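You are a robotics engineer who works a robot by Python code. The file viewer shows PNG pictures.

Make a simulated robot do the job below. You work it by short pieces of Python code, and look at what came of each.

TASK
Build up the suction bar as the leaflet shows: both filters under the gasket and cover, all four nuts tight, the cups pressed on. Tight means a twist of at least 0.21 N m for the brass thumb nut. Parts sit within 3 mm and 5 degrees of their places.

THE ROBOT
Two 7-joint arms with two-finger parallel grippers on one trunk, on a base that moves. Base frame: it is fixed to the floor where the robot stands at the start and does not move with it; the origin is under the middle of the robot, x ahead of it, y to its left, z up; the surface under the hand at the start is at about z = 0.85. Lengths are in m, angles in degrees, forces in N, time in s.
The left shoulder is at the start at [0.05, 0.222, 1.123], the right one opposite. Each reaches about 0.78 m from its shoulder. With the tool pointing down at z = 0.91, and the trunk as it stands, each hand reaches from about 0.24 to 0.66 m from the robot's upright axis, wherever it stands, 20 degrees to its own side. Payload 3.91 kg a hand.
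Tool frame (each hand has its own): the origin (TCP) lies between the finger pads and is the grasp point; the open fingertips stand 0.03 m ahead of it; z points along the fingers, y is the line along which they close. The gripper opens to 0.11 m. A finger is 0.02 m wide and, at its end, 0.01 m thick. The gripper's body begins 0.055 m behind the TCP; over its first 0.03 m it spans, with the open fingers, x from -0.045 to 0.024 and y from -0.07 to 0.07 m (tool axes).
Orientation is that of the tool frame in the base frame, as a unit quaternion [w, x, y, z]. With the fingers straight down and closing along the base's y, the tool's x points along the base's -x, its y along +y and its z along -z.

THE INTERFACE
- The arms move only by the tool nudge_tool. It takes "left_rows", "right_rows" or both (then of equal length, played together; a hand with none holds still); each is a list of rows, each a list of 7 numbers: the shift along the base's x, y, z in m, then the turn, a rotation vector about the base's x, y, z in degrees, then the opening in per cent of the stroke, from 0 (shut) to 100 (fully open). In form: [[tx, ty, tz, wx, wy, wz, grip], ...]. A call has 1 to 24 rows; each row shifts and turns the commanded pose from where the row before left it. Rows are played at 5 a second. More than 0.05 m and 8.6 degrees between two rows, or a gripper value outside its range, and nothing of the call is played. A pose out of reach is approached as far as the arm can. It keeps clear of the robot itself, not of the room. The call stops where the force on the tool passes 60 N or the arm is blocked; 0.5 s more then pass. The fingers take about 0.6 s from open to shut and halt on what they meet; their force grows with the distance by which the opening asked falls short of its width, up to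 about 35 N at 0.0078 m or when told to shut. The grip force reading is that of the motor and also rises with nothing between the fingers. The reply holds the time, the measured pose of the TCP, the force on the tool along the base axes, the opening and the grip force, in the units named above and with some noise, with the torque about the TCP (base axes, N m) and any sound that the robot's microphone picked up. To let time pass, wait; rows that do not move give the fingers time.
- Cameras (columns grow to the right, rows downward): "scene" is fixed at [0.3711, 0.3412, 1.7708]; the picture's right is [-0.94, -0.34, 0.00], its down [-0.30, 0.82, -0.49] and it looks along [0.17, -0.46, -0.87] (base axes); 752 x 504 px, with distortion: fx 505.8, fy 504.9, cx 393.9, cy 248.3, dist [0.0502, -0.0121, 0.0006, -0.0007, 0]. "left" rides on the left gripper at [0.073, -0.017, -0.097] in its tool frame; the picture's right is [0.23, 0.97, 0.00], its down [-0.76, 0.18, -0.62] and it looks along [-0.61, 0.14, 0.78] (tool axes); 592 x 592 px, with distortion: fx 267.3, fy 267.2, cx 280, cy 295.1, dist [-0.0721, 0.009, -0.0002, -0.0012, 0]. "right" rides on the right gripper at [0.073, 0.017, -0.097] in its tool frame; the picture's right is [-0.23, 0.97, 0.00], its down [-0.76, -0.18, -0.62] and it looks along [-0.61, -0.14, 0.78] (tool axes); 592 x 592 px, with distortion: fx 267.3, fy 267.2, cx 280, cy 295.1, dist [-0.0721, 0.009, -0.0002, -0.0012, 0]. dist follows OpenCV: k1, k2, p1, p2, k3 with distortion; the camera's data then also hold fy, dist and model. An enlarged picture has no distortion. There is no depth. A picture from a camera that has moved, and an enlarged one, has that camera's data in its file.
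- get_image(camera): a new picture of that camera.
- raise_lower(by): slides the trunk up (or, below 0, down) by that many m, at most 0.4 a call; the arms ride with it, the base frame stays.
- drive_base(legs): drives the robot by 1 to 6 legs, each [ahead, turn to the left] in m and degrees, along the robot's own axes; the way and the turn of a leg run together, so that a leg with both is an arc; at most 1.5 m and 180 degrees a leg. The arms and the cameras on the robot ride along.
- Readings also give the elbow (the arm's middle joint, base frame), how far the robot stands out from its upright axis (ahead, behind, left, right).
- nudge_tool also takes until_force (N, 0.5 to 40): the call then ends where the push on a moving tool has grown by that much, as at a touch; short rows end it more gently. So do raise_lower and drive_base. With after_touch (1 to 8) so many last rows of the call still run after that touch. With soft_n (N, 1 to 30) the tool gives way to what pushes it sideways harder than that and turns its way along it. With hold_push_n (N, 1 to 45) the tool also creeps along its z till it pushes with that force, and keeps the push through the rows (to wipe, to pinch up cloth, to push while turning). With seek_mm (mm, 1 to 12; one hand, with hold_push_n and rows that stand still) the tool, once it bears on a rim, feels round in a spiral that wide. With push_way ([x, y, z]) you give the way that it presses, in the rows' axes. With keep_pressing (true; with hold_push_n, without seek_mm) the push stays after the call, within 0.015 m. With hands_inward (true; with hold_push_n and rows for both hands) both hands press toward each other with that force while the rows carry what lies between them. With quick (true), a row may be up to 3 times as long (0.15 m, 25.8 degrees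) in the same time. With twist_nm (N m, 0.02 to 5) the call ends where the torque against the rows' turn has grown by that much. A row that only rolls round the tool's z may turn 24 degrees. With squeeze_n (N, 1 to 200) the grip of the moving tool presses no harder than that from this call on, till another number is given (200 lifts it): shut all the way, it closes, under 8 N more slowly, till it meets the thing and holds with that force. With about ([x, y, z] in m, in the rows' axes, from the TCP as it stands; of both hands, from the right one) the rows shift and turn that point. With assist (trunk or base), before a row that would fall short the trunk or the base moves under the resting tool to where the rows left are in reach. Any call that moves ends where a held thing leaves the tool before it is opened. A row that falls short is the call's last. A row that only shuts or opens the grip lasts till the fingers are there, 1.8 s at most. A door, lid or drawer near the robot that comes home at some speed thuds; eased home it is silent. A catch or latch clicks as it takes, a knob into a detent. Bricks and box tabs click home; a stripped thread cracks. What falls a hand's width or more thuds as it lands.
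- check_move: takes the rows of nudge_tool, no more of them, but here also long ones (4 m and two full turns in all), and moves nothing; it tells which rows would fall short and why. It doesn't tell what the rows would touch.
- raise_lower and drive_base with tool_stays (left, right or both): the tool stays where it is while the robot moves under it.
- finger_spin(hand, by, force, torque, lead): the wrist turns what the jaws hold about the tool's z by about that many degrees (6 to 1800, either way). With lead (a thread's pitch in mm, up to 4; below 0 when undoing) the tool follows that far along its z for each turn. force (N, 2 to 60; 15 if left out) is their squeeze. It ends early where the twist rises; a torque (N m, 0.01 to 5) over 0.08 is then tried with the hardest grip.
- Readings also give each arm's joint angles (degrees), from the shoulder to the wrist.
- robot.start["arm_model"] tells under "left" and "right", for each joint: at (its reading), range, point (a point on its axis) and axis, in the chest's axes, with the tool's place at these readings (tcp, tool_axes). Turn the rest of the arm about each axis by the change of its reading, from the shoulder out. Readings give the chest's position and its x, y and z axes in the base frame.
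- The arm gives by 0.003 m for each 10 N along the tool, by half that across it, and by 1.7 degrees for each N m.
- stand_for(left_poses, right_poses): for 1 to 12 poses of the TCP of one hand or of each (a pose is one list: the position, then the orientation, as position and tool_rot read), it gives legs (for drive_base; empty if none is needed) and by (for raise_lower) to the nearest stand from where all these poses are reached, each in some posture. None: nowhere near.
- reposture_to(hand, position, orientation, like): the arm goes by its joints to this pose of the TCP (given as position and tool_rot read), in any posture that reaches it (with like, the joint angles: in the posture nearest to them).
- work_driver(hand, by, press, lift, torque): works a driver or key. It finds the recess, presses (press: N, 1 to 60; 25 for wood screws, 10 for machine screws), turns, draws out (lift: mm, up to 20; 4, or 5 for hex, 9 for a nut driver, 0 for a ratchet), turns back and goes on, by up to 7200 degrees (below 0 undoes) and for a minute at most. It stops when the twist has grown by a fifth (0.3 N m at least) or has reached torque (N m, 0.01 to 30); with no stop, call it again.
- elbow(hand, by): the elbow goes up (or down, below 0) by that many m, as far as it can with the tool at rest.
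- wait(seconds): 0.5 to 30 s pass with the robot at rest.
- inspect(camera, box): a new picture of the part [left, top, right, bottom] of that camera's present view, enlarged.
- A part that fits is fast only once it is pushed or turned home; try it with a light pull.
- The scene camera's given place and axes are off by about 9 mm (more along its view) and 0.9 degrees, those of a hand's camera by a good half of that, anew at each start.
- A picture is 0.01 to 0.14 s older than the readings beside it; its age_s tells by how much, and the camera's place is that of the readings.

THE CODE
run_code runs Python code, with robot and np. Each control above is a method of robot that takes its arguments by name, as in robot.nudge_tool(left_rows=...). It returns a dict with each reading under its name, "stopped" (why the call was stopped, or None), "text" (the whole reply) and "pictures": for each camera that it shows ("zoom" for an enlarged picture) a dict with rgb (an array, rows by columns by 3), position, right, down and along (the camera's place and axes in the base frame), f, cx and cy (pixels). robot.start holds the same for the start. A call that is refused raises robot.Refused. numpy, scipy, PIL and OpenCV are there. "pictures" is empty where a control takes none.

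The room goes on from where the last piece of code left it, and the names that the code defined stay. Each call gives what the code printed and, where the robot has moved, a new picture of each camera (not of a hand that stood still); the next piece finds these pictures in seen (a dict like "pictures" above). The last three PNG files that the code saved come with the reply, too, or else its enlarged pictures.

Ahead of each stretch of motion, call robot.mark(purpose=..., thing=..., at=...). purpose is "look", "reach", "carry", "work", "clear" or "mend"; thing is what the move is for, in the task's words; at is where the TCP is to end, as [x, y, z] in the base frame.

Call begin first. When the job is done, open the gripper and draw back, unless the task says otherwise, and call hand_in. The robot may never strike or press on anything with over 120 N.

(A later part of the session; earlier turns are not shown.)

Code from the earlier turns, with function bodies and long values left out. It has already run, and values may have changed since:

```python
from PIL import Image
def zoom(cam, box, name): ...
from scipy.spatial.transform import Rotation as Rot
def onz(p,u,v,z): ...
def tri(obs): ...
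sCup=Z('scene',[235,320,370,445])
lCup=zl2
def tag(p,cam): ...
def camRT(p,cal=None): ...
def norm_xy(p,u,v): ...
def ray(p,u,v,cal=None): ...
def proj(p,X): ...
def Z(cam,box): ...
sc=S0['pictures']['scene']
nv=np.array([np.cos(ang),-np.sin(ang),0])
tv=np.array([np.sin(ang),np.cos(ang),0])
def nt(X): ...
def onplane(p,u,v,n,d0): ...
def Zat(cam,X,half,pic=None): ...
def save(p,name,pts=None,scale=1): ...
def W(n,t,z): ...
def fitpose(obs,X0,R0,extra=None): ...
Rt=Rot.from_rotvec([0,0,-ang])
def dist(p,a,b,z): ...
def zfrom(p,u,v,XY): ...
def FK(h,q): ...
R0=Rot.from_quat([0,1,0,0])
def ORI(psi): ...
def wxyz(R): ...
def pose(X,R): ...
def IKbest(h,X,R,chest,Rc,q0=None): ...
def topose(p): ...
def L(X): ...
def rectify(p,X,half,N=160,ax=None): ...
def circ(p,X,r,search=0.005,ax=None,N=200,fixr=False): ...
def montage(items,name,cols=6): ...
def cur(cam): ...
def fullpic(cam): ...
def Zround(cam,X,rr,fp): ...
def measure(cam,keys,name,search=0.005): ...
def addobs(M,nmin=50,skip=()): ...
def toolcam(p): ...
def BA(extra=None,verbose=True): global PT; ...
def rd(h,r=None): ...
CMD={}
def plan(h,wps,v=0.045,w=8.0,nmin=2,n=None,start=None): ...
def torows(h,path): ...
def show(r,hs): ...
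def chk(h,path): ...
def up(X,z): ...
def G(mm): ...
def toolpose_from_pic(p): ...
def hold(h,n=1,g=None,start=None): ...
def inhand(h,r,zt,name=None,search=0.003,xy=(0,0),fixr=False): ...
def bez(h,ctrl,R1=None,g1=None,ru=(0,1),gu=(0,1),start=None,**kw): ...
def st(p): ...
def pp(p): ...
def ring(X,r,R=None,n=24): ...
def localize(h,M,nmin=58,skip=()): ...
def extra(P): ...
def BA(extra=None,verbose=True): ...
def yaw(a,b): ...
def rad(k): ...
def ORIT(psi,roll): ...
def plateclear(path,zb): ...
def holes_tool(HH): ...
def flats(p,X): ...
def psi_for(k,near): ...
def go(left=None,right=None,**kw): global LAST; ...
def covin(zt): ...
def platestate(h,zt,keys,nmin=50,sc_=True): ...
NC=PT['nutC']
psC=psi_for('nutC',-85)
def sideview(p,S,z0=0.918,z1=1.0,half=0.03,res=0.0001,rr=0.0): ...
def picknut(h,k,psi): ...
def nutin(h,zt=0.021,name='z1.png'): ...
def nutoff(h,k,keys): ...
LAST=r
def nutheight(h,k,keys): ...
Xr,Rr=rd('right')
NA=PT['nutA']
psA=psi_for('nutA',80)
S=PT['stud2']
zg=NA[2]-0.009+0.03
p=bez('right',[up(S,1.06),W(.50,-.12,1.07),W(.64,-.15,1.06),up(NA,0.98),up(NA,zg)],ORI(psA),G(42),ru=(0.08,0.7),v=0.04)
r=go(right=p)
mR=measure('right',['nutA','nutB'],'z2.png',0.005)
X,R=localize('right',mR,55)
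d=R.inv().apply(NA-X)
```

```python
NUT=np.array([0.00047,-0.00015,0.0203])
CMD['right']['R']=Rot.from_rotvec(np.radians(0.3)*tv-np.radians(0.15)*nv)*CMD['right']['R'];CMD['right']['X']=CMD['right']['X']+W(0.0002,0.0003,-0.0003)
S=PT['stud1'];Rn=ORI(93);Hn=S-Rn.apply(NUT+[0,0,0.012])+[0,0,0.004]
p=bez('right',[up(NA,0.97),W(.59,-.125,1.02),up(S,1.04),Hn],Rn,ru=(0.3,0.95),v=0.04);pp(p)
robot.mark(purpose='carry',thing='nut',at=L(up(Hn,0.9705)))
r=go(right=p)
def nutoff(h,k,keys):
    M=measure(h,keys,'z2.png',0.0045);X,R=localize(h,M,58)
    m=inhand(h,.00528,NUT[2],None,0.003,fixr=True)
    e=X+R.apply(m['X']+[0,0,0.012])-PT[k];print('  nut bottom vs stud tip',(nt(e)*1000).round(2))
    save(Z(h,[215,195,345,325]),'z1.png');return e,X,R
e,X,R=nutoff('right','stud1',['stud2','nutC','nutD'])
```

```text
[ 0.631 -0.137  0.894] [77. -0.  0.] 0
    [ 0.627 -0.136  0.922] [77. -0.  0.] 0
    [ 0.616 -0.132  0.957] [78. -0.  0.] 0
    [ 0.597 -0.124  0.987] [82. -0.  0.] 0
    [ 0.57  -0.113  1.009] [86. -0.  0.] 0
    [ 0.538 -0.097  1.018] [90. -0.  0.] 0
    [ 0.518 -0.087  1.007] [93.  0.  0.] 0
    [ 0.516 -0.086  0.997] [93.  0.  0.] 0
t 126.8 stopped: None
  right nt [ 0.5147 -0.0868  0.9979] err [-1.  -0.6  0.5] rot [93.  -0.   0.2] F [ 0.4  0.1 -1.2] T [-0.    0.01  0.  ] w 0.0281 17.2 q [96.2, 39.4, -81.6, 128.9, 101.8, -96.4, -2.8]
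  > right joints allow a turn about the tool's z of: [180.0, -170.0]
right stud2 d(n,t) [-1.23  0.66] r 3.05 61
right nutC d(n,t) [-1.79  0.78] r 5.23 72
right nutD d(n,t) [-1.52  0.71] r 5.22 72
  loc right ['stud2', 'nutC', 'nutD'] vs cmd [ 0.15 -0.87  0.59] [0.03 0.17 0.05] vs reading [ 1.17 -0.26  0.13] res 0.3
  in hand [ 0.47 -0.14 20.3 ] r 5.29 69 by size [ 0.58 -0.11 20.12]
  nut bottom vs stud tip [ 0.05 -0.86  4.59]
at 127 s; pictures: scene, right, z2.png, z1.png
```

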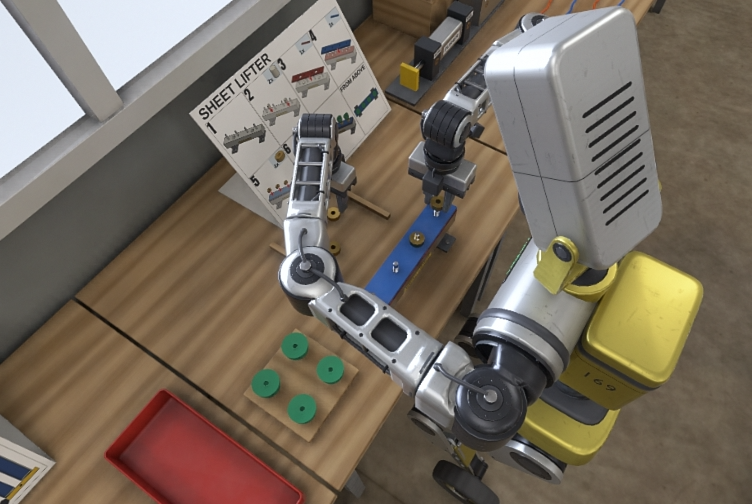

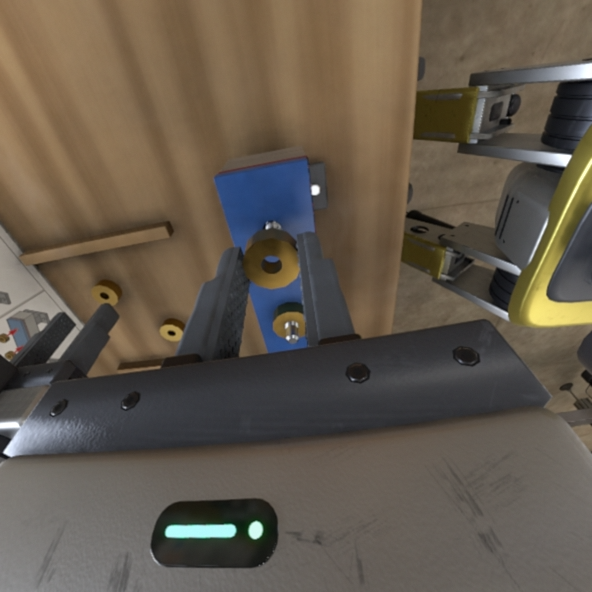

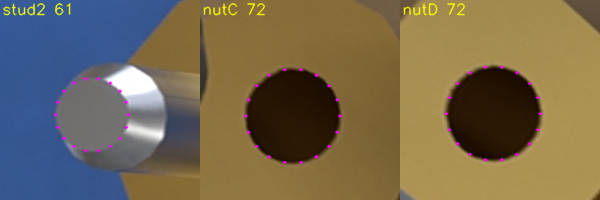

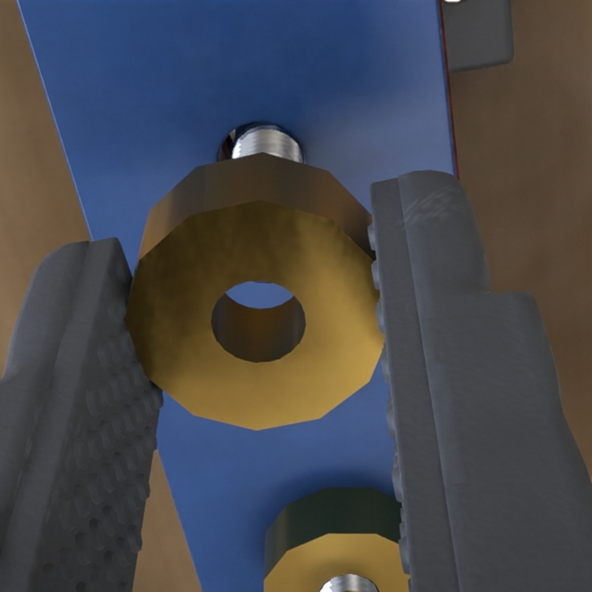

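```python
def setnut(h,k,keys):
    global e,X,R
    T=Hn-0.55*e;zc=0.9382+NUT[2]+0.012
    zs=list(np.linspace(Hn[2]-0.002,zc+0.003,9))+list(np.arange(zc+0.0015,zc-0.0046,-0.0012))
    r=go(**{h:[(up(T,z),Rn,0) for z in zs]},until_force=4)
    e,X,R=nutoff(h,k,keys)
    return bool(r['stopped']) and e[2]<-0.0215
def spin(h,k):
    global LAST
    robot.mark(purpose='work',thing='nut',at=L(up(PT[k],0.9341+0.012+NUT[2])))
    r=robot.finger_spin(hand=h,by=1500,force=15,torque=0.3,lead=1.5);LAST=r
    show(r,[h]);Xr,Rr=rd(h);CMD[h].update(X=Xr,R=Rr,g=r[h+'_grip_width']/0.0011)
    save(Z(h,[215,195,345,325]),'z1.png')
if setnut('right','stud1',['stud2','nutC','nutD']):
    spin('right','stud1')
    X,R=nutheight('right','stud1',['stud2','nutC','nutD'])
```

```text
t 130.2 stopped: stopped in row 15 (right hand): the force on the tool changed by as much as was asked; the commanded pose now lies on the row's line, as far along as the tool got
  right nt [ 0.5156 -0.0858  0.971 ] err [-0.1 -0.1 -0. ] rot [93.  -0.   0.2] F [ 0.2 -0.4  1.6] T [-0.02 -0.   -0.02] w 0.0281 17.0 q [93.0, 39.5, -84.2, 130.0, 96.9, -94.4, -2.4]
  > right joints allow a turn about the tool's z of: [170.0, -170.0]
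  > stopped in row 15 (right hand): the force on the tool changed by as much as was asked; the commanded pose now lies on the row's line, as far along as the tool got
right stud2 d(n,t) [-0.69  2.11] r 3.04 25
right nutC d(n,t) [-1.26 -0.44] r 5.23 71
right nutD d(n,t) [-1.12 -0.7 ] r 5.22 72
  loc right ['nutC', 'nutD'] vs cmd [-0.02 -0.55  0.34] [-0.04  0.13 -0.02] vs reading [ 0.08 -0.4   0.34] res 0.1
  in hand [ 0.55 -0.13 20.3 ] r 5.28 52 by size [ 0.54 -0.13 20.32]
  nut bottom vs stud tip [ -0.14  -0.18 -22.1 ]
t 182.3 stopped: the twist at the wrist rose to the torque asked for
  right nt [ 0.5163 -0.0861  0.9675] err [ 0.6 -0.4 -3.5] rot [-162.5   -0.3    0.7] F [-0.5 -0.3 -0.9] T [-0.03  0.02 -0.02] w 0.0441 0.0 q [74.0, 35.4, -65.4, 129.5, 90.2, -110.2, -106.2]
  > left_mean force: [-0.29, 0.12, 0.19]
  > right_mean force: [0.05, 0.43, 0.23]
  > fingers rolled: 1090.0
  > strokes: 10
  > stopped: the twist at the wrist rose to the torque asked for
right stud2 d(n,t) [-1.77  0.2 ] r 3.08 70
right stud1 d(n,t) [-2.04  0.32] r 3.06 69
  loc right ['stud2', 'stud1'] vs cmd [ 0.41 -0.45  0.5 ] [ 0.03  0.04 -0.05] vs reading [ 0.41 -0.45  0.5 ] res 0.3
  in hand [-0.64 -0.27 22.21] r 14.6 54 by size [-1.13 -0.41 23.03]
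  nut top z 0.9461
at 182 s; pictures: scene, right, z1.png, z2.png
```

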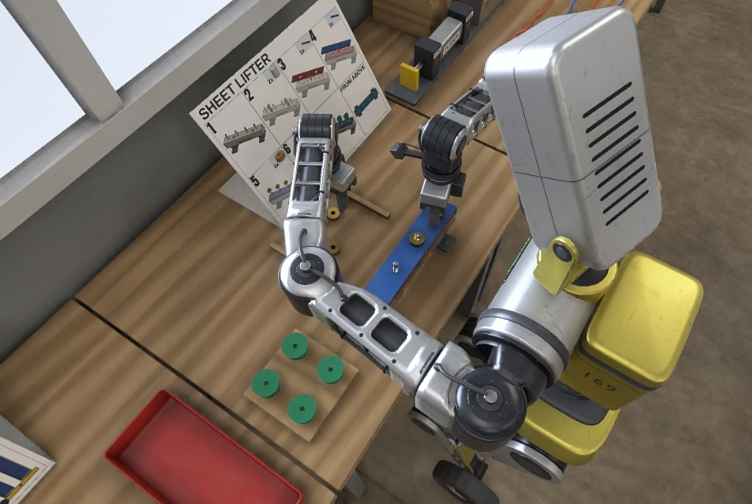

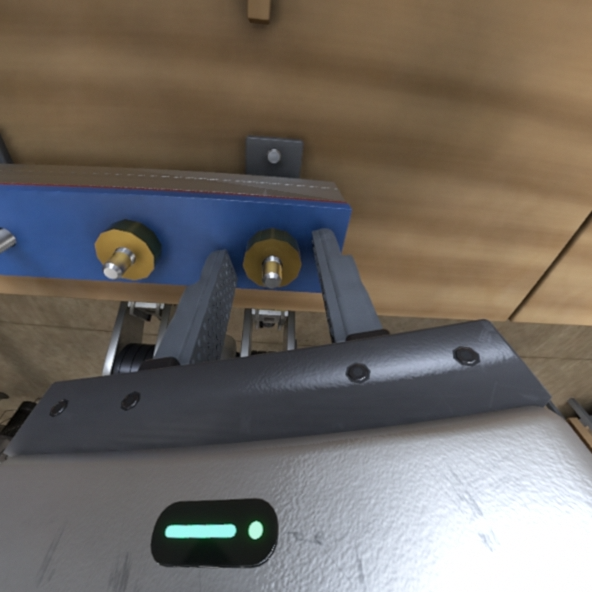

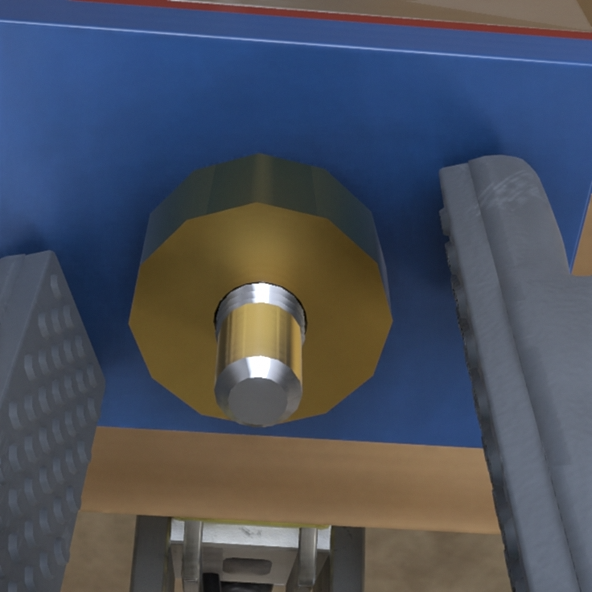

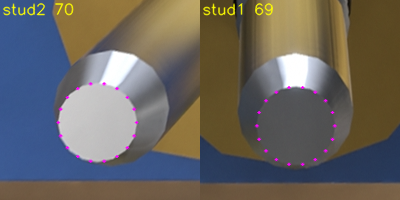

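```python
Pk=W(.53,-.31,1.10)
p=bez('right',[up(PT['stud1'],1.07),W(.52,-.15,1.10),Pk],ORI(140),ru=(0.15,1),v=0.042);chk('right',p)
robot.mark(purpose='clear',thing='nut',at=L(Pk))
go(right=p)
mL=measure('left',['nutC','nutD'],'z2.png',0.0045);X,R=localize('left',mL,55)
CMD['left']['X']=CMD['left']['X']+0.4*(X-CMD['left']['X'])
r=picknut('left','nutC',psC)
mL=measure('left',['nutD'],'z2.png',0.0045);X,R=localize('left',mL,55)
m,m2=nutin('left',X[2]-NC[2])
```

```text
every row is in reach
t 184.9 stopped: None
  right nt [ 0.5286 -0.3128  1.1004] err [-1.4 -2.8  0.4] rot [140.1   0.1   0.1] F [-0.1  0.6 -0.5] T [-0.01 -0.02 -0.01] w 0.0441 0.1 q [114.6, 76.8, -82.0, 117.3, 111.2, -115.0, -94.6]
  > right joints allow a turn about the tool's z of: [270.0, -70.0]
left nutC d(n,t) [1.19 0.14] r 5.27 72
left nutD d(n,t) [ 1.2  -0.09] r 5.27 72
  loc left ['nutC', 'nutD'] vs cmd [-0.65 -0.87  0.31] [ 0.16 -0.03 -0.11] vs reading [-0.04 -0.53  0.71] res 0.2
t 187.2 stopped: None
  left nt [ 0.7245 -0.012   0.8804] err [-2.4 -1.5 -2. ] rot [-87.    0.2   0. ] F [-0.3 -0.6 -0.3] T [ 0.   -0.01  0.01] w 0.0281 20.7 q [83.4, -0.8, -89.4, 56.7, 84.1, -87.0, -29.1]
  > left joints allow a turn about the tool's z of: [140.0, -200.0]
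left nutD d(n,t) [ 0.56 -1.43] r 5.25 72
  loc left ['nutD'] vs cmd [-2.01 -0.82 -2.05] [ 0.17 -0.01 -0.14] vs reading [ 0.38  0.67 -0.09] res 0.0
  in hand [ 2.13 -0.26 18.95] r 5.21 72 by size [ 1.92 -0.2  19.29]
  in hand [ 2.14 -0.22 18.95] r 14.38 49 by size [ 0.54  0.21 21.65]
at 187 s; pictures: scene, right, left, z2.png, z1.png
```

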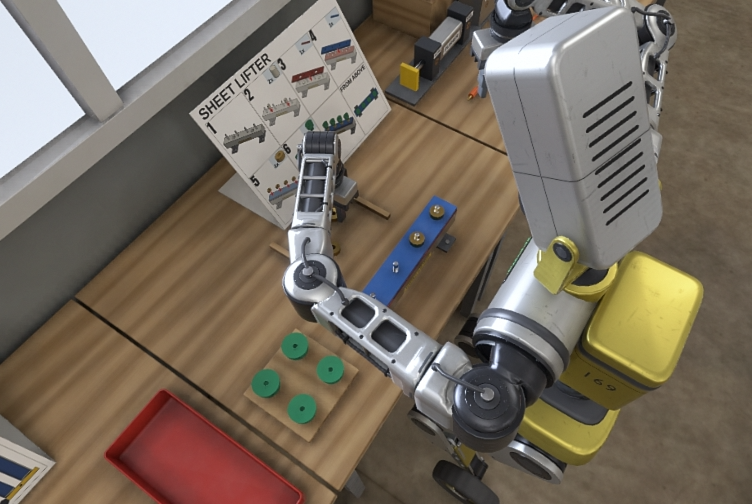

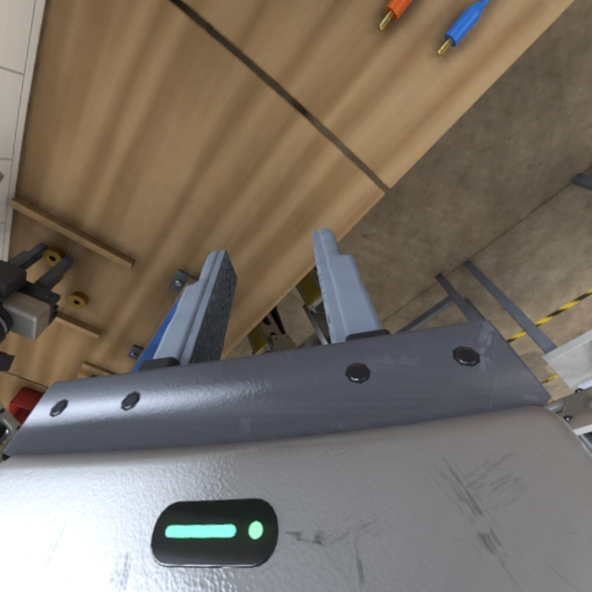

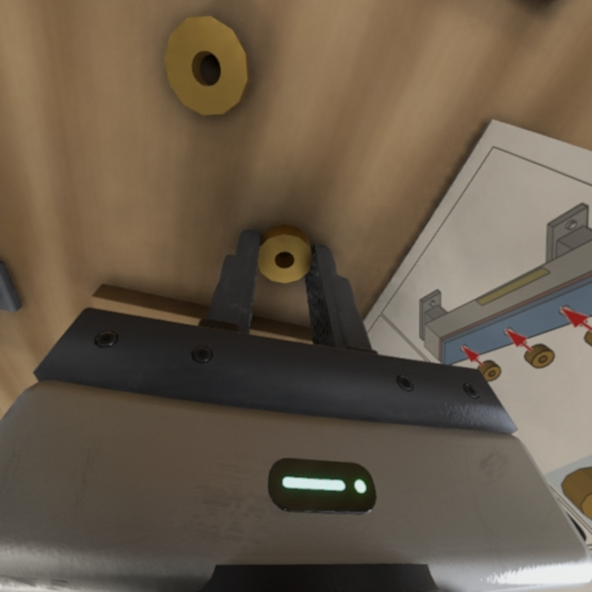

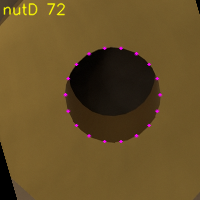

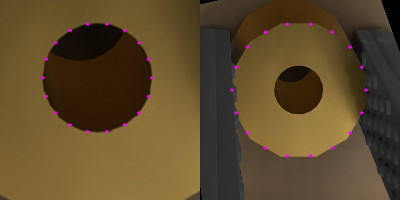

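```python
def nutfix(h,m,m2):
    o=camRT(m['obs'][0])[1];s=0.5*(0.00529/m['r']+0.01462/m2['r']);return o+(m['X']-o)*s
NUT=nutfix('left',m,m2);print(NUT*1000)
CMD['left']['X']=CMD['left']['X']+W(-0.0005,-0.0003,0)
S=PT['stud3'];Rn=ORI(-87);Hn=S-Rn.apply(NUT+[0,0,0.012])+[0,0,0.004]
p=bez('left',[up(NC,0.96),W(.64,.02,1.02),up(S,1.05),Hn],Rn,v=0.042);pp(p)
robot.mark(purpose='carry',thing='nut',at=L(up(Hn,0.971)))
r=go(left=p)
e,X,R=nutoff('left','stud3',['stud4','stud2','nutD'])
```

```text
[ 1.0155  0.0399 20.8274]
    [ 0.726 -0.011  0.894] [-87.   0.   0.] 0
    [ 0.718 -0.008  0.922] [-87.   0.   0.] 0
    [ 0.698 -0.     0.952] [-87.   0.   0.] 0
    [0.671 0.009 0.977] [-87.   0.   0.] 0
    [0.641 0.019 0.996] [-87.   0.   0.] 0
    [0.608 0.031 1.011] [-87.   0.   0.] 0
    [0.574 0.042 1.02 ] [-87.   0.   0.] 0
    [0.539 0.054 1.021] [-87.   0.   0.] 0
    [0.518 0.062 1.008] [-87.   0.   0.] 0
    [0.515 0.062 0.998] [-87.   0.   0.] 0
t 189.7 stopped: None
  left nt [0.5155 0.062  0.9993] err [ 0.2 -0.1  1.3] rot [-87.    0.2   0. ] F [-0.3 -0.5  0.2] T [ 0.02 -0.   -0.02] w 0.0281 20.5 q [93.5, 23.4, -79.6, 121.2, 98.9, -98.4, 11.9]
  > left joints allow a turn about the tool's z of: [180.0, -160.0]
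left stud4 d(n,t) [ 0.23 -0.33] r 3.07 72
left stud2 d(n,t) [ 0.09 -0.21] r 3.07 58
left nutD d(n,t) [ 0.33 -0.54] r 5.25 72
  loc left ['stud4', 'stud2', 'nutD'] vs cmd [ 1.11 -0.23  0.59] [ 0.14 -0.    0.08] vs reading [ 0.96 -0.17 -0.75] res 0.2
  in hand [ 0.97  0.04 20.83] r 5.29 72 by size [ 1.11  0.   20.59]
  nut bottom vs stud tip [ 1.11 -0.19  4.59]
at 190 s; pictures: scene, left, z2.png, z1.png
```

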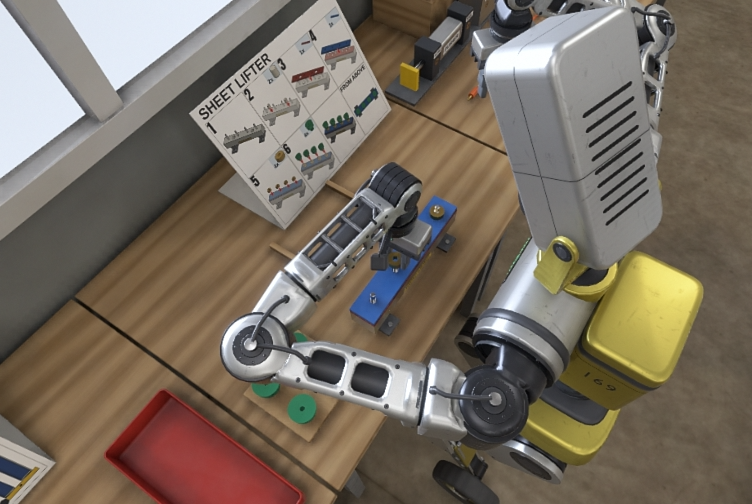

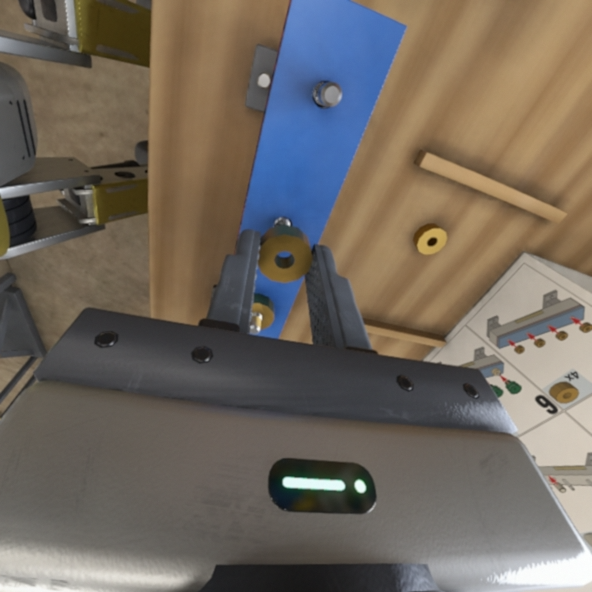

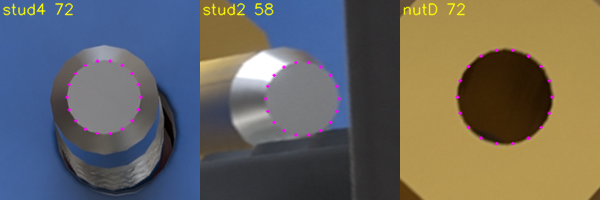

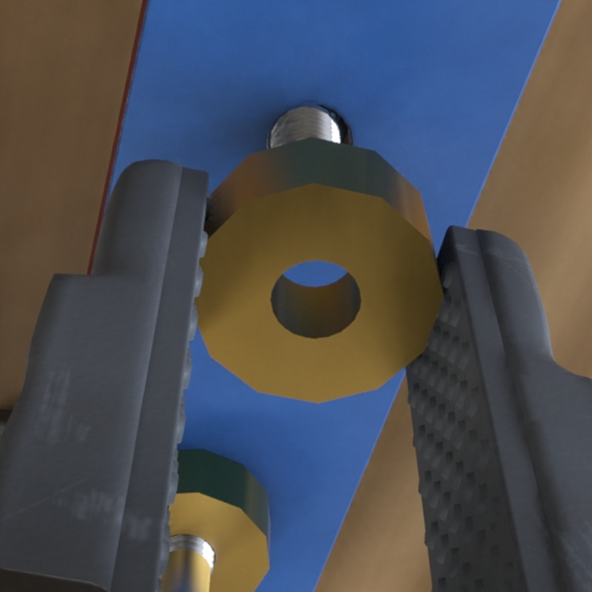

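```python
if setnut('left','stud3',['stud4','nutD']):
    spin('left','stud3')
    X,R=nutheight('left','stud3',['stud4','stud2','nutD'])
```

```text
t 193.0 stopped: stopped in row 14 (left hand): the force on the tool changed by as much as was asked; the commanded pose now lies on the row's line, as far along as the tool got
  left nt [0.5157 0.0621 0.9715] err [ 0.9 -0.   0. ] rot [-87.    0.1  -0.1] F [0.2 0.8 0.7] T [ 0.01 -0.01  0.01] w 0.0281 21.1 q [90.6, 23.7, -82.4, 122.4, 94.6, -96.4, 12.2]
  > left joints allow a turn about the tool's z of: [180.0, -160.0]
  > stopped in row 14 (left hand): the force on the tool changed by as much as was asked; the commanded pose now lies on the row's line, as far along as the tool got
left stud4 d(n,t) [0.36 0.02] r 3.06 72
left nutD d(n,t) [ 0.1  -0.18] r 5.25 72
  loc left ['stud4', 'nutD'] vs cmd [ 0.72 -0.28 -0.28] [ 0.16 -0.08  0.04] vs reading [-0.22 -0.26 -0.29] res 0.1
  in hand [ 1.16  0.   20.83] r 5.28 50 by size [ 1.15  0.   20.84]
  nut bottom vs stud tip [  0.1    0.07 -22.75]
t 245.6 stopped: the twist at the wrist rose to the torque asked for
  left nt [0.5156 0.0634 0.9661] err [ 0.8  1.2 -5.4] rot [21.6 -0.   0.5] F [ 0.3  0.2 -0.5] T [-0.03  0.    0.  ] w 0.0439 0.0 q [74.6, 20.6, -68.3, 122.5, 86.5, -111.0, 120.3]
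  > left_mean force: [-0.18, 0.03, -0.14]
  > right_mean force: [-0.14, -0.34, -0.09]
  > fingers rolled: 1087.0
  > strokes: 10
  > stopped: the twist at the wrist rose to the torque asked for
left stud4 d(n,t) [0.16 0.25] r 3.05 45
left stud2 d(n,t) [0.15 0.71] r 3.07 72
left nutD d(n,t) [-3.3 -0.4] r 5.21 28
left stud3 d(n,t) [0.15 0.45] r 3.06 70
  loc left ['stud2', 'stud3'] vs cmd [-0.72 -0.5   0.62] [-0.08  0.06  0.06] vs reading [-0.72 -0.5   0.62] res 0.2
  in hand [-0.96  0.04 20.92] r 14.72 54 by size [-0.83  0.01 20.72]
  nut top z 0.9462
at 246 s; pictures: scene, left, z1.png, z2.png
```

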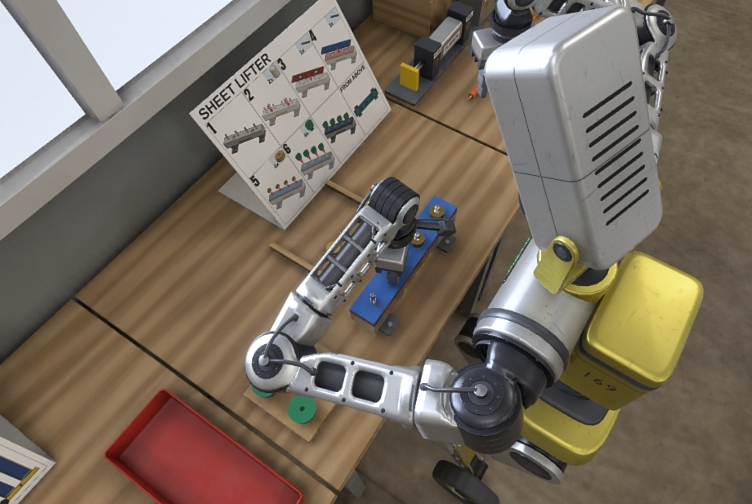

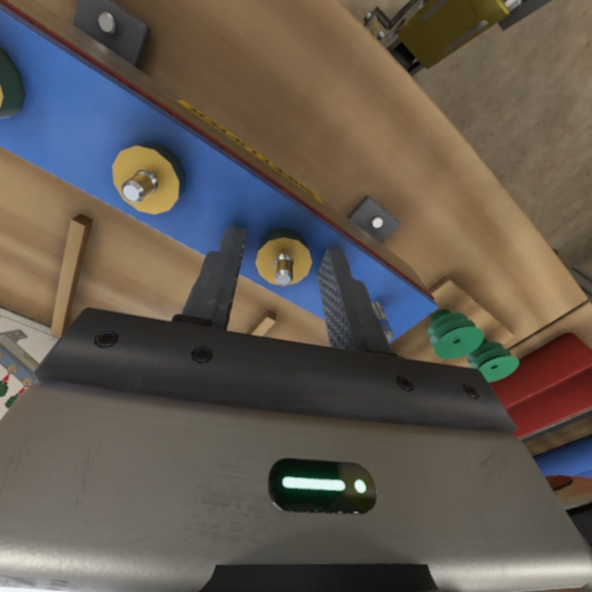

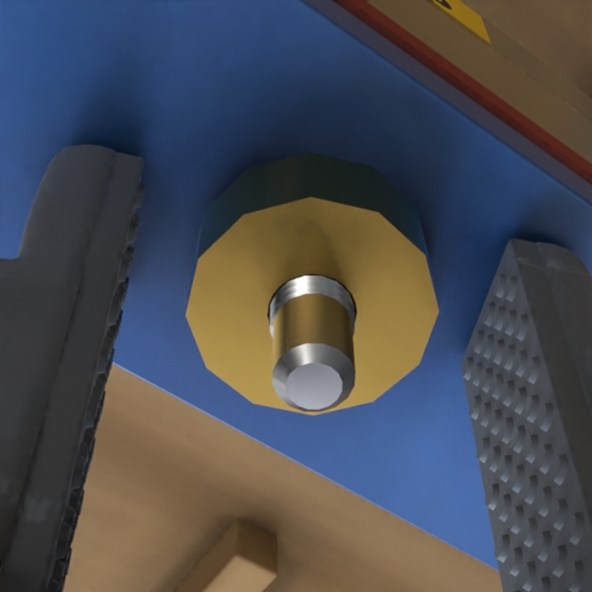

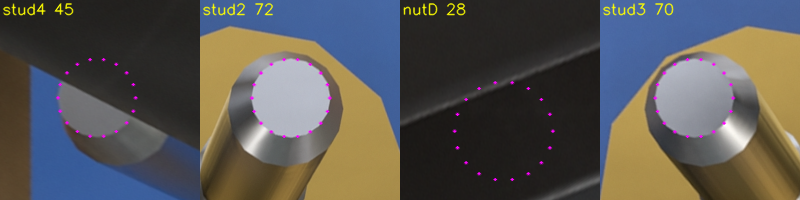

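```python
pcup=Z('left',[415,295,530,390]);save(pcup,'z3.png')
Xr,Rr=rd('left');CMD['left'].update(X=(X+Xr)/2,R=Rot.from_rotvec(0.6*(R*ORI(21.6).inv()).as_rotvec())*ORI(21.6))
ND=PT['nutD'];psD=psi_for('nutD',-42);S=PT['stud3'];zg=ND[2]-0.009+0.03
p=bez('left',[up(S,1.06),W(.57,.06,1.06),up(ND,1.04),up(ND,0.97),up(ND,zg)],ORI(psD),G(42),ru=(0.1,0.8),v=0.04);pp(p)
robot.mark(purpose='reach',thing='nut',at=L(up(ND,zg)))
r=go(left=p)
m,m2=nutin('left',0.021);d=nutfix('left',m,m2);print('nut in tool',d*1000)
if not r['stopped'] and abs(d[0])<0.0013 and abs(d[1])<0.003 and abs(d[2]-0.021)<0.002:
    go(left=hold('left',1,0),squeeze_n=20)
    m,m2=nutin('left',0.021);NUT=nutfix('left',m,m2);print(NUT*1000)
    S=PT['stud4'];Rn=ORI(-95);Hn=S-Rn.apply(NUT+[0,0,0.012])+[0,0,0.004]
    p=bez('left',[up(ND,0.96),W(.61,.09,1.02),up(S,1.05),Hn],Rn,ru=(0.1,0.95),v=0.042);pp(p)
    robot.mark(purpose='carry',thing='nut',at=L(up(Hn,0.971)))
    r=go(left=p)
    e,X,R=nutoff('left','stud4',['stud3','cup1','cup3'])
```

```text
[0.516 0.063 0.978] [22. -0.  0.] 44
    [0.521 0.063 1.005] [20. -0.  0.] 44
    [0.535 0.062 1.027] [12. -0.  0.] 44
    [0.557 0.062 1.038] [ 5. -0.  0.] 43
    [0.583 0.061 1.04 ] [-3.  0.  0.] 43
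    [0.608 0.06  1.033] [-10.   0.   0.] 43
    [0.631 0.06  1.02 ] [-18.   0.   0.] 43
    [0.649 0.059 1.002] [-25.   0.   0.] 43
    [0.662 0.059 0.98 ] [-32.   0.   0.] 43
    [0.67  0.059 0.955] [-40.   0.   0.] 42
    [0.674 0.059 0.919] [-42.   0.   0.] 42
    [0.675 0.059 0.892] [-42.   0.   0.] 42
    [0.675 0.059 0.882] [-42.   0.   0.] 42
t 248.7 stopped: None
  left nt [0.6748 0.0576 0.8806] err [-0.3 -1.4 -1.8] rot [-42.3   0.2   0.2] F [ 0.9  0.3 -0.7] T [0.02 0.03 0.  ] w 0.0439 0.1 q [84.5, 17.6, -92.1, 85.1, 85.2, -86.2, 25.6]
  > left joints allow a turn about the tool's z of: [190.0, -160.0]
  in hand [-1.72  1.21 21.  ] r 5.33 72 by size [-0.29  0.82 18.66]
  in hand [-1.73  1.19 21.  ] r 14.76 57 by size [-1.44  1.11 20.52]
nut in tool [-1.077   1.038  19.9474]
t 249.7 stopped: None
  left nt [0.6747 0.0575 0.881 ] err [-0.3 -1.5 -1.4] rot [-42.3   0.2   0.3] F [0.  1.2 0. ] T [0.01 0.04 0.  ] w 0.0281 17.4 q [84.5, 17.6, -92.0, 85.1, 85.2, -86.3, 25.6]
  > left_mean force: [-0.16, 0.01, 0.04]
  > right_mean force: [-0.18, 0.02, 0.03]
  > left joints allow a turn about the tool's z of: [190.0, -160.0]
  in hand [-1.3   0.06 21.  ] r 5.32 72 by size [-0.06 -0.27 18.97]
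  in hand [-1.3   0.05 21.  ] r 14.71 47 by size [-1.24  0.03 20.89]
[-0.8617 -0.0567 20.2882]
    [0.674 0.059 0.895] [-42.   0.   0.] 0
    [0.668 0.062 0.922] [-46.   0.   0.] 0
    [0.655 0.069 0.95 ] [-53.   0.   0.] 0
    [0.636 0.078 0.974] [-60.   0.   0.] 0
    [0.614 0.089 0.994] [-68.   0.   0.] 0
    [0.589 0.101 1.009] [-75.   0.   0.] 0
    [0.562 0.115 1.02 ] [-83.   0.   0.] 0
    [0.533 0.129 1.021] [-90.   0.   0.] 0
    [0.517 0.138 1.008] [-95.   0.   0.] 0
    [0.515 0.139 0.997] [-95.   0.   0.] 0
t 252.2 stopped: None
  left nt [0.5137 0.1385 0.9962] err [-1.5 -0.3 -1.2] rot [-95.    0.3  -0.1] F [ 0.  -0.2 -1.4] T [-0.02 -0.   -0.02] w 0.0281 17.2 q [93.4, 40.2, -78.6, 130.1, 100.6, -99.0, -3.9]
  > left joints allow a turn about the tool's z of: [170.0, -180.0]
left stud3 d(n,t) [1.16 4.13] r 3.05 27
Traceback (most recent call last):
  File "code55", line 16, in <module>
    e,X,R=nutoff('left','stud4',['stud3','cup1','cup3'])
          ~~~~~~^^^^^^^^^^^^^^^^^^^^^^^^^^^^^^^^^^^^^^^^
  File "code50", line 9, in nutoff
    M=measure(h,keys,'z2.png',0.0045);X,R=localize(h,M,58)
                                          ~~~~~~~~^^^^^^^^
  File "code26", line 4, in localize
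    X0,R0_=rd(h);Xp,Rp=toolpose_from_pic(use[0][1][0]);R0_=Rot.from_rotvec(0.5*(Rp*R0_.inv()).as_rotvec())*R0_
                                         ~~~^^^
IndexError: list index out of range
at 252 s; pictures: scene, left, z3.png, z1.png, z2.png
```

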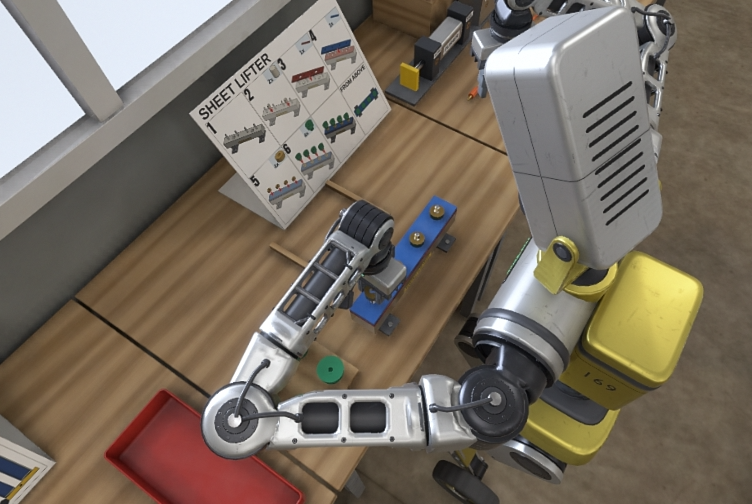

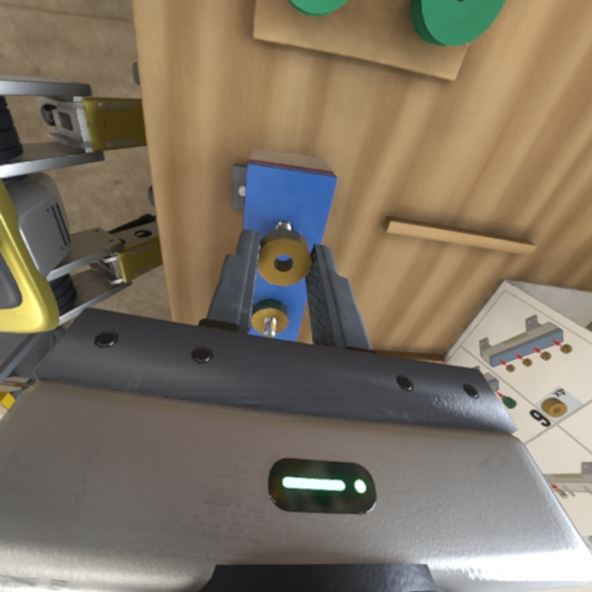

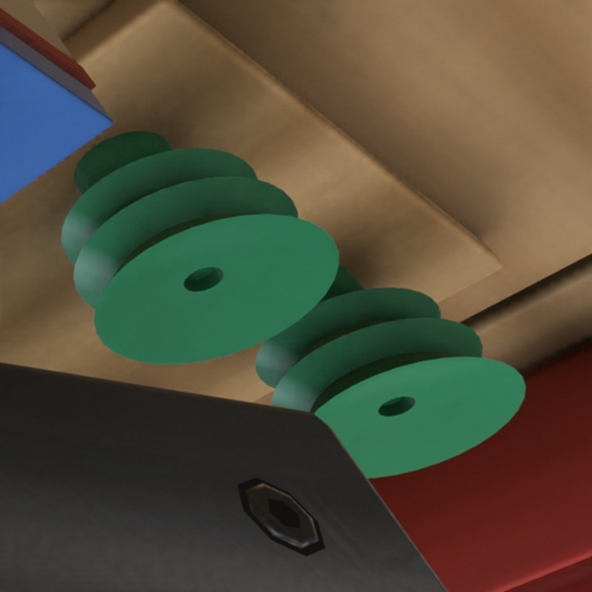

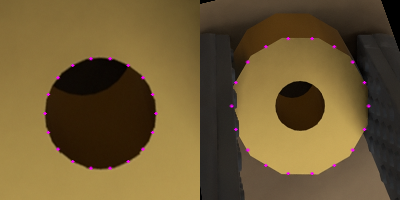

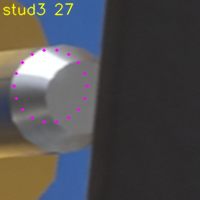

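```python
fp=fullpic('left');M={}
X3=PT['stud3']+W(0.0007,0.0011,0)
M['stud3']=circ(Zround('left',X3,0.01,fp),X3,.00305,0.0006,fixr=True)
for i in (1,2,3,4): PT['top%d'%i]=up(PT['stud%d'%i],0.9461)
M['top3']=circ(Zround('left',PT['top3'],0.025,fp),PT['top3'],.0147,0.003,fixr=True)
print([(k,nt(v['X']-PT[k])*1000,v['n']) for k,v in M.items()])
X,R=localize('left',M,20)
m=inhand('left',.00528,NUT[2],None,0.003,fixr=True)
e=X+R.apply(m['X']+[0,0,0.012])-PT['stud4'];print('nut bottom vs stud tip',nt(e)*1000)
Y=X+R.apply(m['X']);ms=circ(Zround('scene',Y,0.02,sc),Y,.00525,0.003);print('scene',nt(ms['X']-PT['stud4'])*1000,ms['n'])
montage([('',M['stud3']['vis']),('',M['top3']['vis']),('',ms['vis'])],'z1.png')
```

```text
[('stud3', array([0.1687, 1.4963, 0.    ]), 44), ('top3', array([0.2617, 1.3414, 0.    ]), 36)]
  loc left ['stud3', 'top3'] vs cmd [-0.34 -0.79 -0.2 ] [ 0.29 -0.2  -0.07] vs reading [ 1.19 -0.44  1.02] res 0.6
  in hand [-0.85 -0.04 20.29] r 5.29 71 by size [-0.73 -0.07 20.1 ]
nut bottom vs stud tip [-0.2148 -0.6097  3.7988]
scene [-0.0084 -0.1707 15.7986] 46
at 252 s; pictures: z1.png
```

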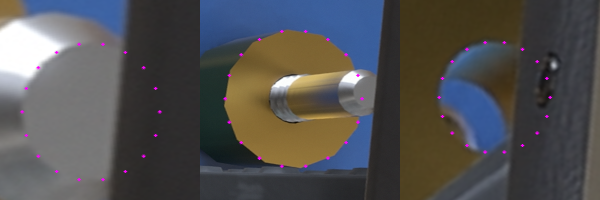

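```python
e=W(-0.0001,-0.0004,0);T=Hn-0.55*e;zc=0.9382+NUT[2]+0.012
zs=list(np.linspace(Hn[2]-0.002,zc+0.003,9))+list(np.arange(zc+0.0015,zc-0.0046,-0.0012))
r=go(left=[(up(T,z),Rn,0) for z in zs],until_force=4)
if r['stopped'] and rd('left')[0][2]<zc+0.002:
    spin('left','stud4')
    X,R=nutheight('left','stud4',['stud3','stud2','cup1'])
```

```text
t 255.4 stopped: stopped in row 14 (left hand): the force on the tool changed by as much as was asked; the commanded pose now lies on the row's line, as far along as the tool got
  left nt [0.5142 0.1389 0.9712] err [-1.1 -0.1  0. ] rot [-95.    0.3  -0.2] F [ 0.2 -0.1  1. ] T [0.03 0.03 0.02] w 0.0281 17.1 q [91.4, 40.7, -82.4, 131.1, 96.2, -96.0, -4.1]
  > left joints allow a turn about the tool's z of: [160.0, -180.0]
  > stopped in row 14 (left hand): the force on the tool changed by as much as was asked; the commanded pose now lies on the row's line, as far along as the tool got
t 316.2 stopped: the twist at the wrist rose to the torque asked for
  left nt [0.5152 0.1391 0.9667] err [-0.1  0.1 -4.5] rot [-25.6   0.6   1. ] F [-0.3 -0.4  0.1] T [-0.05  0.06  0.03] w 0.0442 0.0 q [72.1, 35.9, -63.6, 130.3, 89.8, -111.7, 65.7]
  > left_mean force: [-0.08, -0.26, -0.03]
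  > right_mean force: [0.12, 0.1, 0.0]
  > fingers rolled: 1186.0
  > strokes: 12
  > stopped: the twist at the wrist rose to the torque asked for
left stud3 d(n,t) [0.81 0.36] r 3.08 70
left stud2 d(n,t) [0.74 0.47] r 3.08 69
left cup1 d(n,t) [0.88 0.97] r 24.02 70
left stud4 d(n,t) [0.87 0.46] r 3.09 72
  loc left ['stud3', 'stud2', 'cup1', 'stud4'] vs cmd [-0.58 -0.96 -0.02] [-0.01  0.03  0.02] vs reading [-0.58 -0.96 -0.02] res 0.1
  in hand [-1.17  0.05 20.86] r 14.75 48 by size [-0.92 -0.02 20.45]
  nut top z 0.9462
at 316 s; pictures: scene, left, z1.png, z2.png
```

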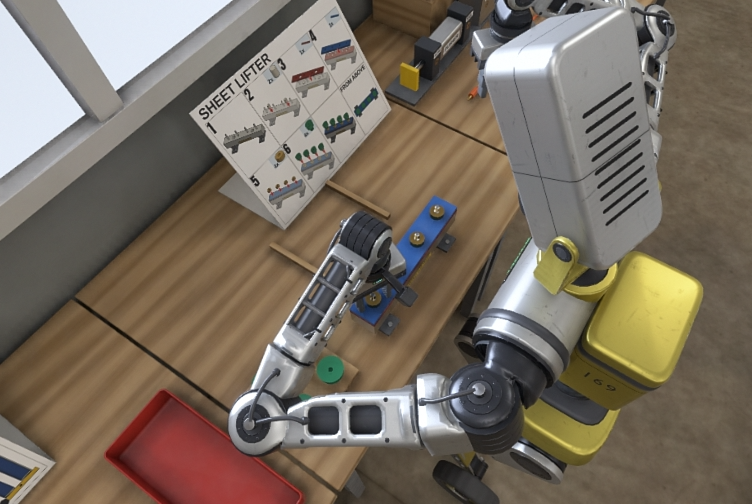

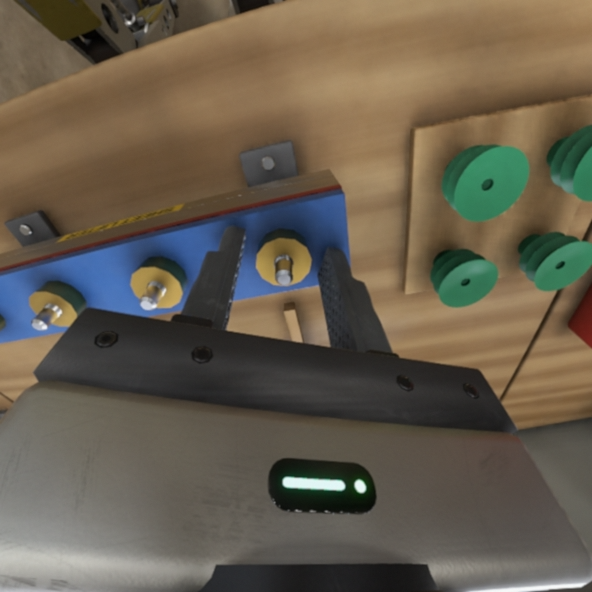

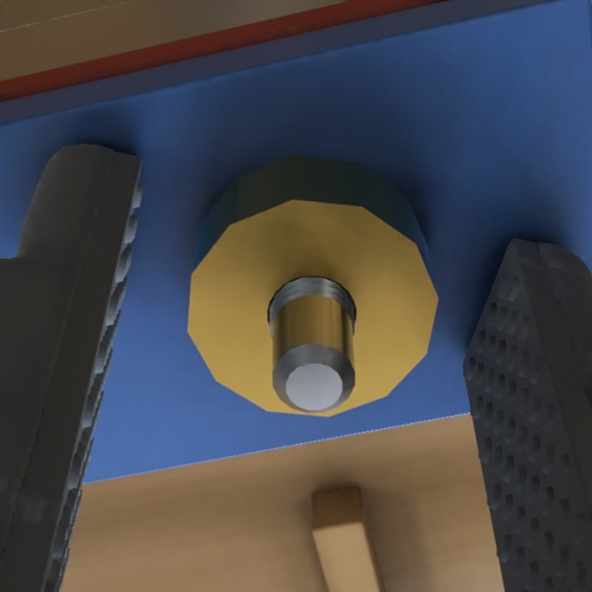

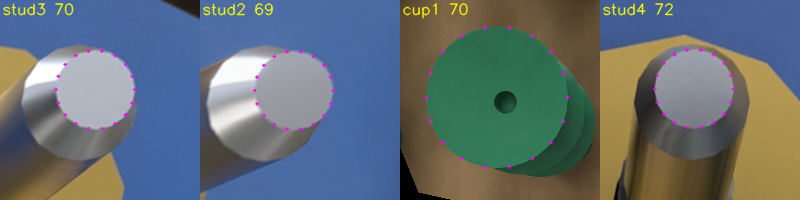

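```python
fp=fullpic('left');XL,RL=X,R
def fixpic(p,X,R):
    q=dict(p);t=toolcam(p);q['position']=X+R.apply(t['position'])
    for k in('right','down','along'): q[k]=R.apply(t[k])
    return q
ims=[]
for k in ('cup3','cup4'):
    p=fixpic(Zround('left',PT[k]-[0,0,0.018],0.04,fp),XL,RL)
    prof=[(0,24),(-14,22),(-25,20),(-45,10)]
    save(p,'t.png',np.vstack([ring(PT[k]+[0,0,a/1000],b/1000,n=40) for a,b in prof]));ims.append(np.array(Image.open('t.png')));globals()['p_'+k]=p
Image.fromarray(np.hstack(ims)).save('z1.png')
Image.fromarray(np.hstack([np.clip(p_cup3['rgb']*1.8,0,255),np.clip(p_cup4['rgb']*1.8,0,255)]).astype(np.uint8)).save('z2.png')
import os;os.remove('t.png')
pl=fixpic(tag(dict(seen['left']),'left'),XL,RL)
print('board corner',nt(tri([(pl,414,128),(sCup,602,202),(lCup,352,253)])[0]))
```

```text
board corner [0.48   0.2412 0.8561]
at 316 s; pictures: z1.png, z2.png
```

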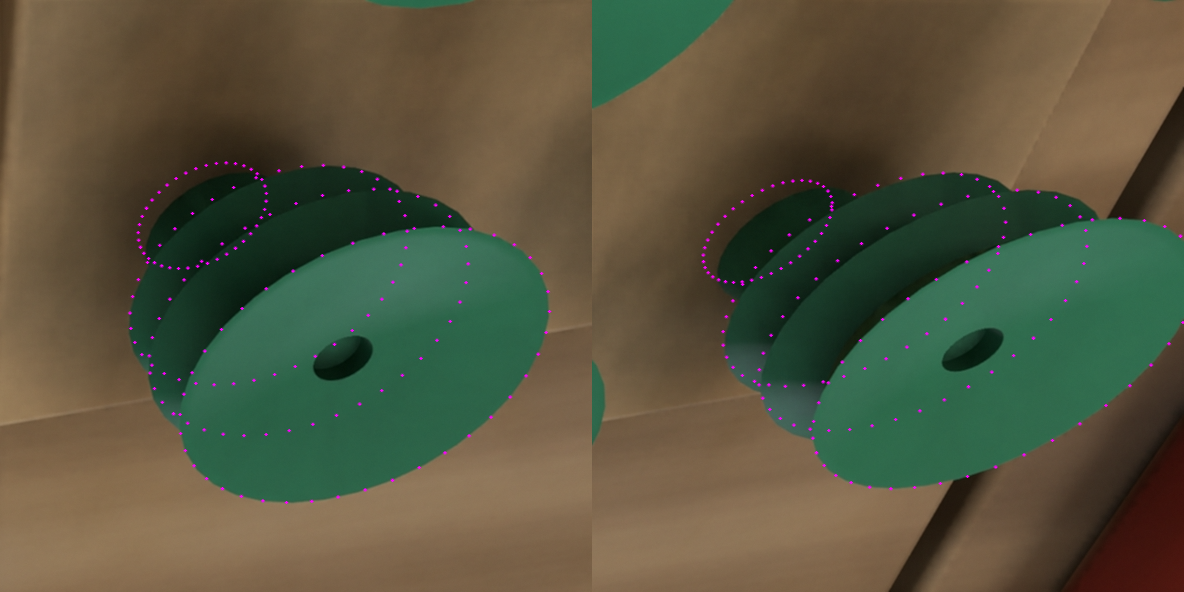

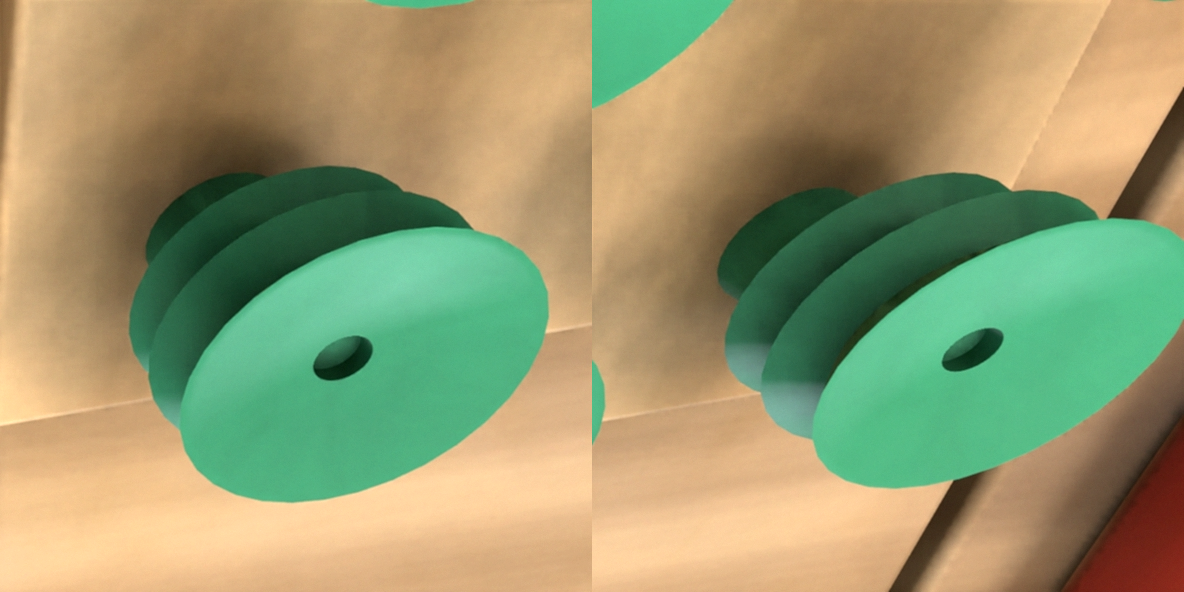

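```python
Xr,Rr=rd('left');CMD['left'].update(X=(XL+Xr)/2,R=RL)
Rc_=ORI(-60)
def cupin(zt=0.008,name='z1.png'):
    m=inhand('left',.024,zt,None,0.004);o=camRT(m['obs'][0])[1];c=o+(m['X']-o)*.024/m['r']
    m2=inhand('left',.004,c[2]+0.004,None,0.004,c[:2]);montage([('',m['vis']),('',m2['vis'])],name);return c,m,m2
C=PT['cup3'];S=PT['stud4'];zg=C[2]+0.008
p=bez('left',[up(S,1.05),W(.55,.19,1.05),up(C,1.03),up(C,0.98),up(C,zg)],Rc_,G(60),ru=(0.15,0.8),gu=(0.15,0.6),v=0.04);pp(p);chk('left',p)
robot.mark(purpose='reach',thing='cup',at=L(up(C,zg)))
r=go(left=p)
c,m,m2=cupin()
if not r['stopped'] and abs(c[0])<0.002 and abs(c[1])<0.0025:
    go(left=hold('left',2,0),squeeze_n=30)
    c,m,m2=cupin()
mL=measure('left',['cup1','cup2','cup4'],'z2.png',0.004);X,R=localize('left',mL,45);print(R.inv().apply(C-X)*1000)
save(Z('left',[205,190,365,350]),'z2.png')
```

```text
[0.515 0.139 0.978] [-26.   1.   1.] 44
    [0.519 0.145 1.004] [-26.   1.   1.] 44
    [0.533 0.166 1.027] [-31.   1.   1.] 48
    [0.55  0.196 1.032] [-38.   0.   1.] 52
    [0.567 0.226 1.025] [-44.   0.   0.] 57
    [0.581 0.251 1.006] [-51.   0.   0.] 60
    [0.591 0.268 0.977] [-58.   0.   0.] 60
    [0.594 0.275 0.942] [-60.   0.   0.] 60
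    [0.595 0.276 0.917] [-60.   0.   0.] 60
    [0.595 0.276 0.907] [-60.   0.   0.] 60
every row is in reach
t 318.6 stopped: None
  left nt [0.5941 0.2746 0.9051] err [-0.4 -1.  -2. ] rot [-60.1   0.2  -0.1] F [-0.1  0.5 -0.1] T [-0.02 -0.    0.  ] w 0.0604 0.1 q [80.1, 62.4, -83.2, 118.0, 84.9, -90.5, -4.6]
  > left joints allow a turn about the tool's z of: [160.0, -170.0]
  in hand [0.13 0.68 8.  ] r 24.09 69 by size [0.42 0.6  7.58]
  in hand [ 0.37  0.61 11.58] r 3.95 72 by size [-0.47  0.84 12.87]
t 319.8 stopped: None
  left nt [0.5943 0.2745 0.9051] err [-0.3 -1.1 -2. ] rot [-60.1   0.2  -0.1] F [-0.1  0.3  0. ] T [0.02 0.01 0.01] w 0.0449 27.3 q [80.1, 62.4, -83.2, 118.0, 84.8, -90.5, -4.5]
  > left_mean force: [-0.03, 0.17, 0.07]
  > right_mean force: [-0.11, 0.02, -0.04]
  > left joints allow a turn about the tool's z of: [160.0, -170.0]
  in hand [0.15 0.06 8.  ] r 24.13 62 by size [ 0.54 -0.04  7.42]
  in hand [ 0.49 -0.02 11.42] r 3.95 72 by size [-0.35  0.2  12.73]
left cup1 d(n,t) [-0.52  0.82] r 23.92 67
left cup4 d(n,t) [-0.6   0.47] r 23.87 68
  loc left ['cup1', 'cup4'] vs cmd [-0.14 -0.87 -0.59] [ 0.2  -0.02 -0.03] vs reading [0.13 0.25 1.4 ] res 0.3
[0.6653 0.5429 7.409 ]
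at 320 s; pictures: scene, left, z1.png, z2.png
```

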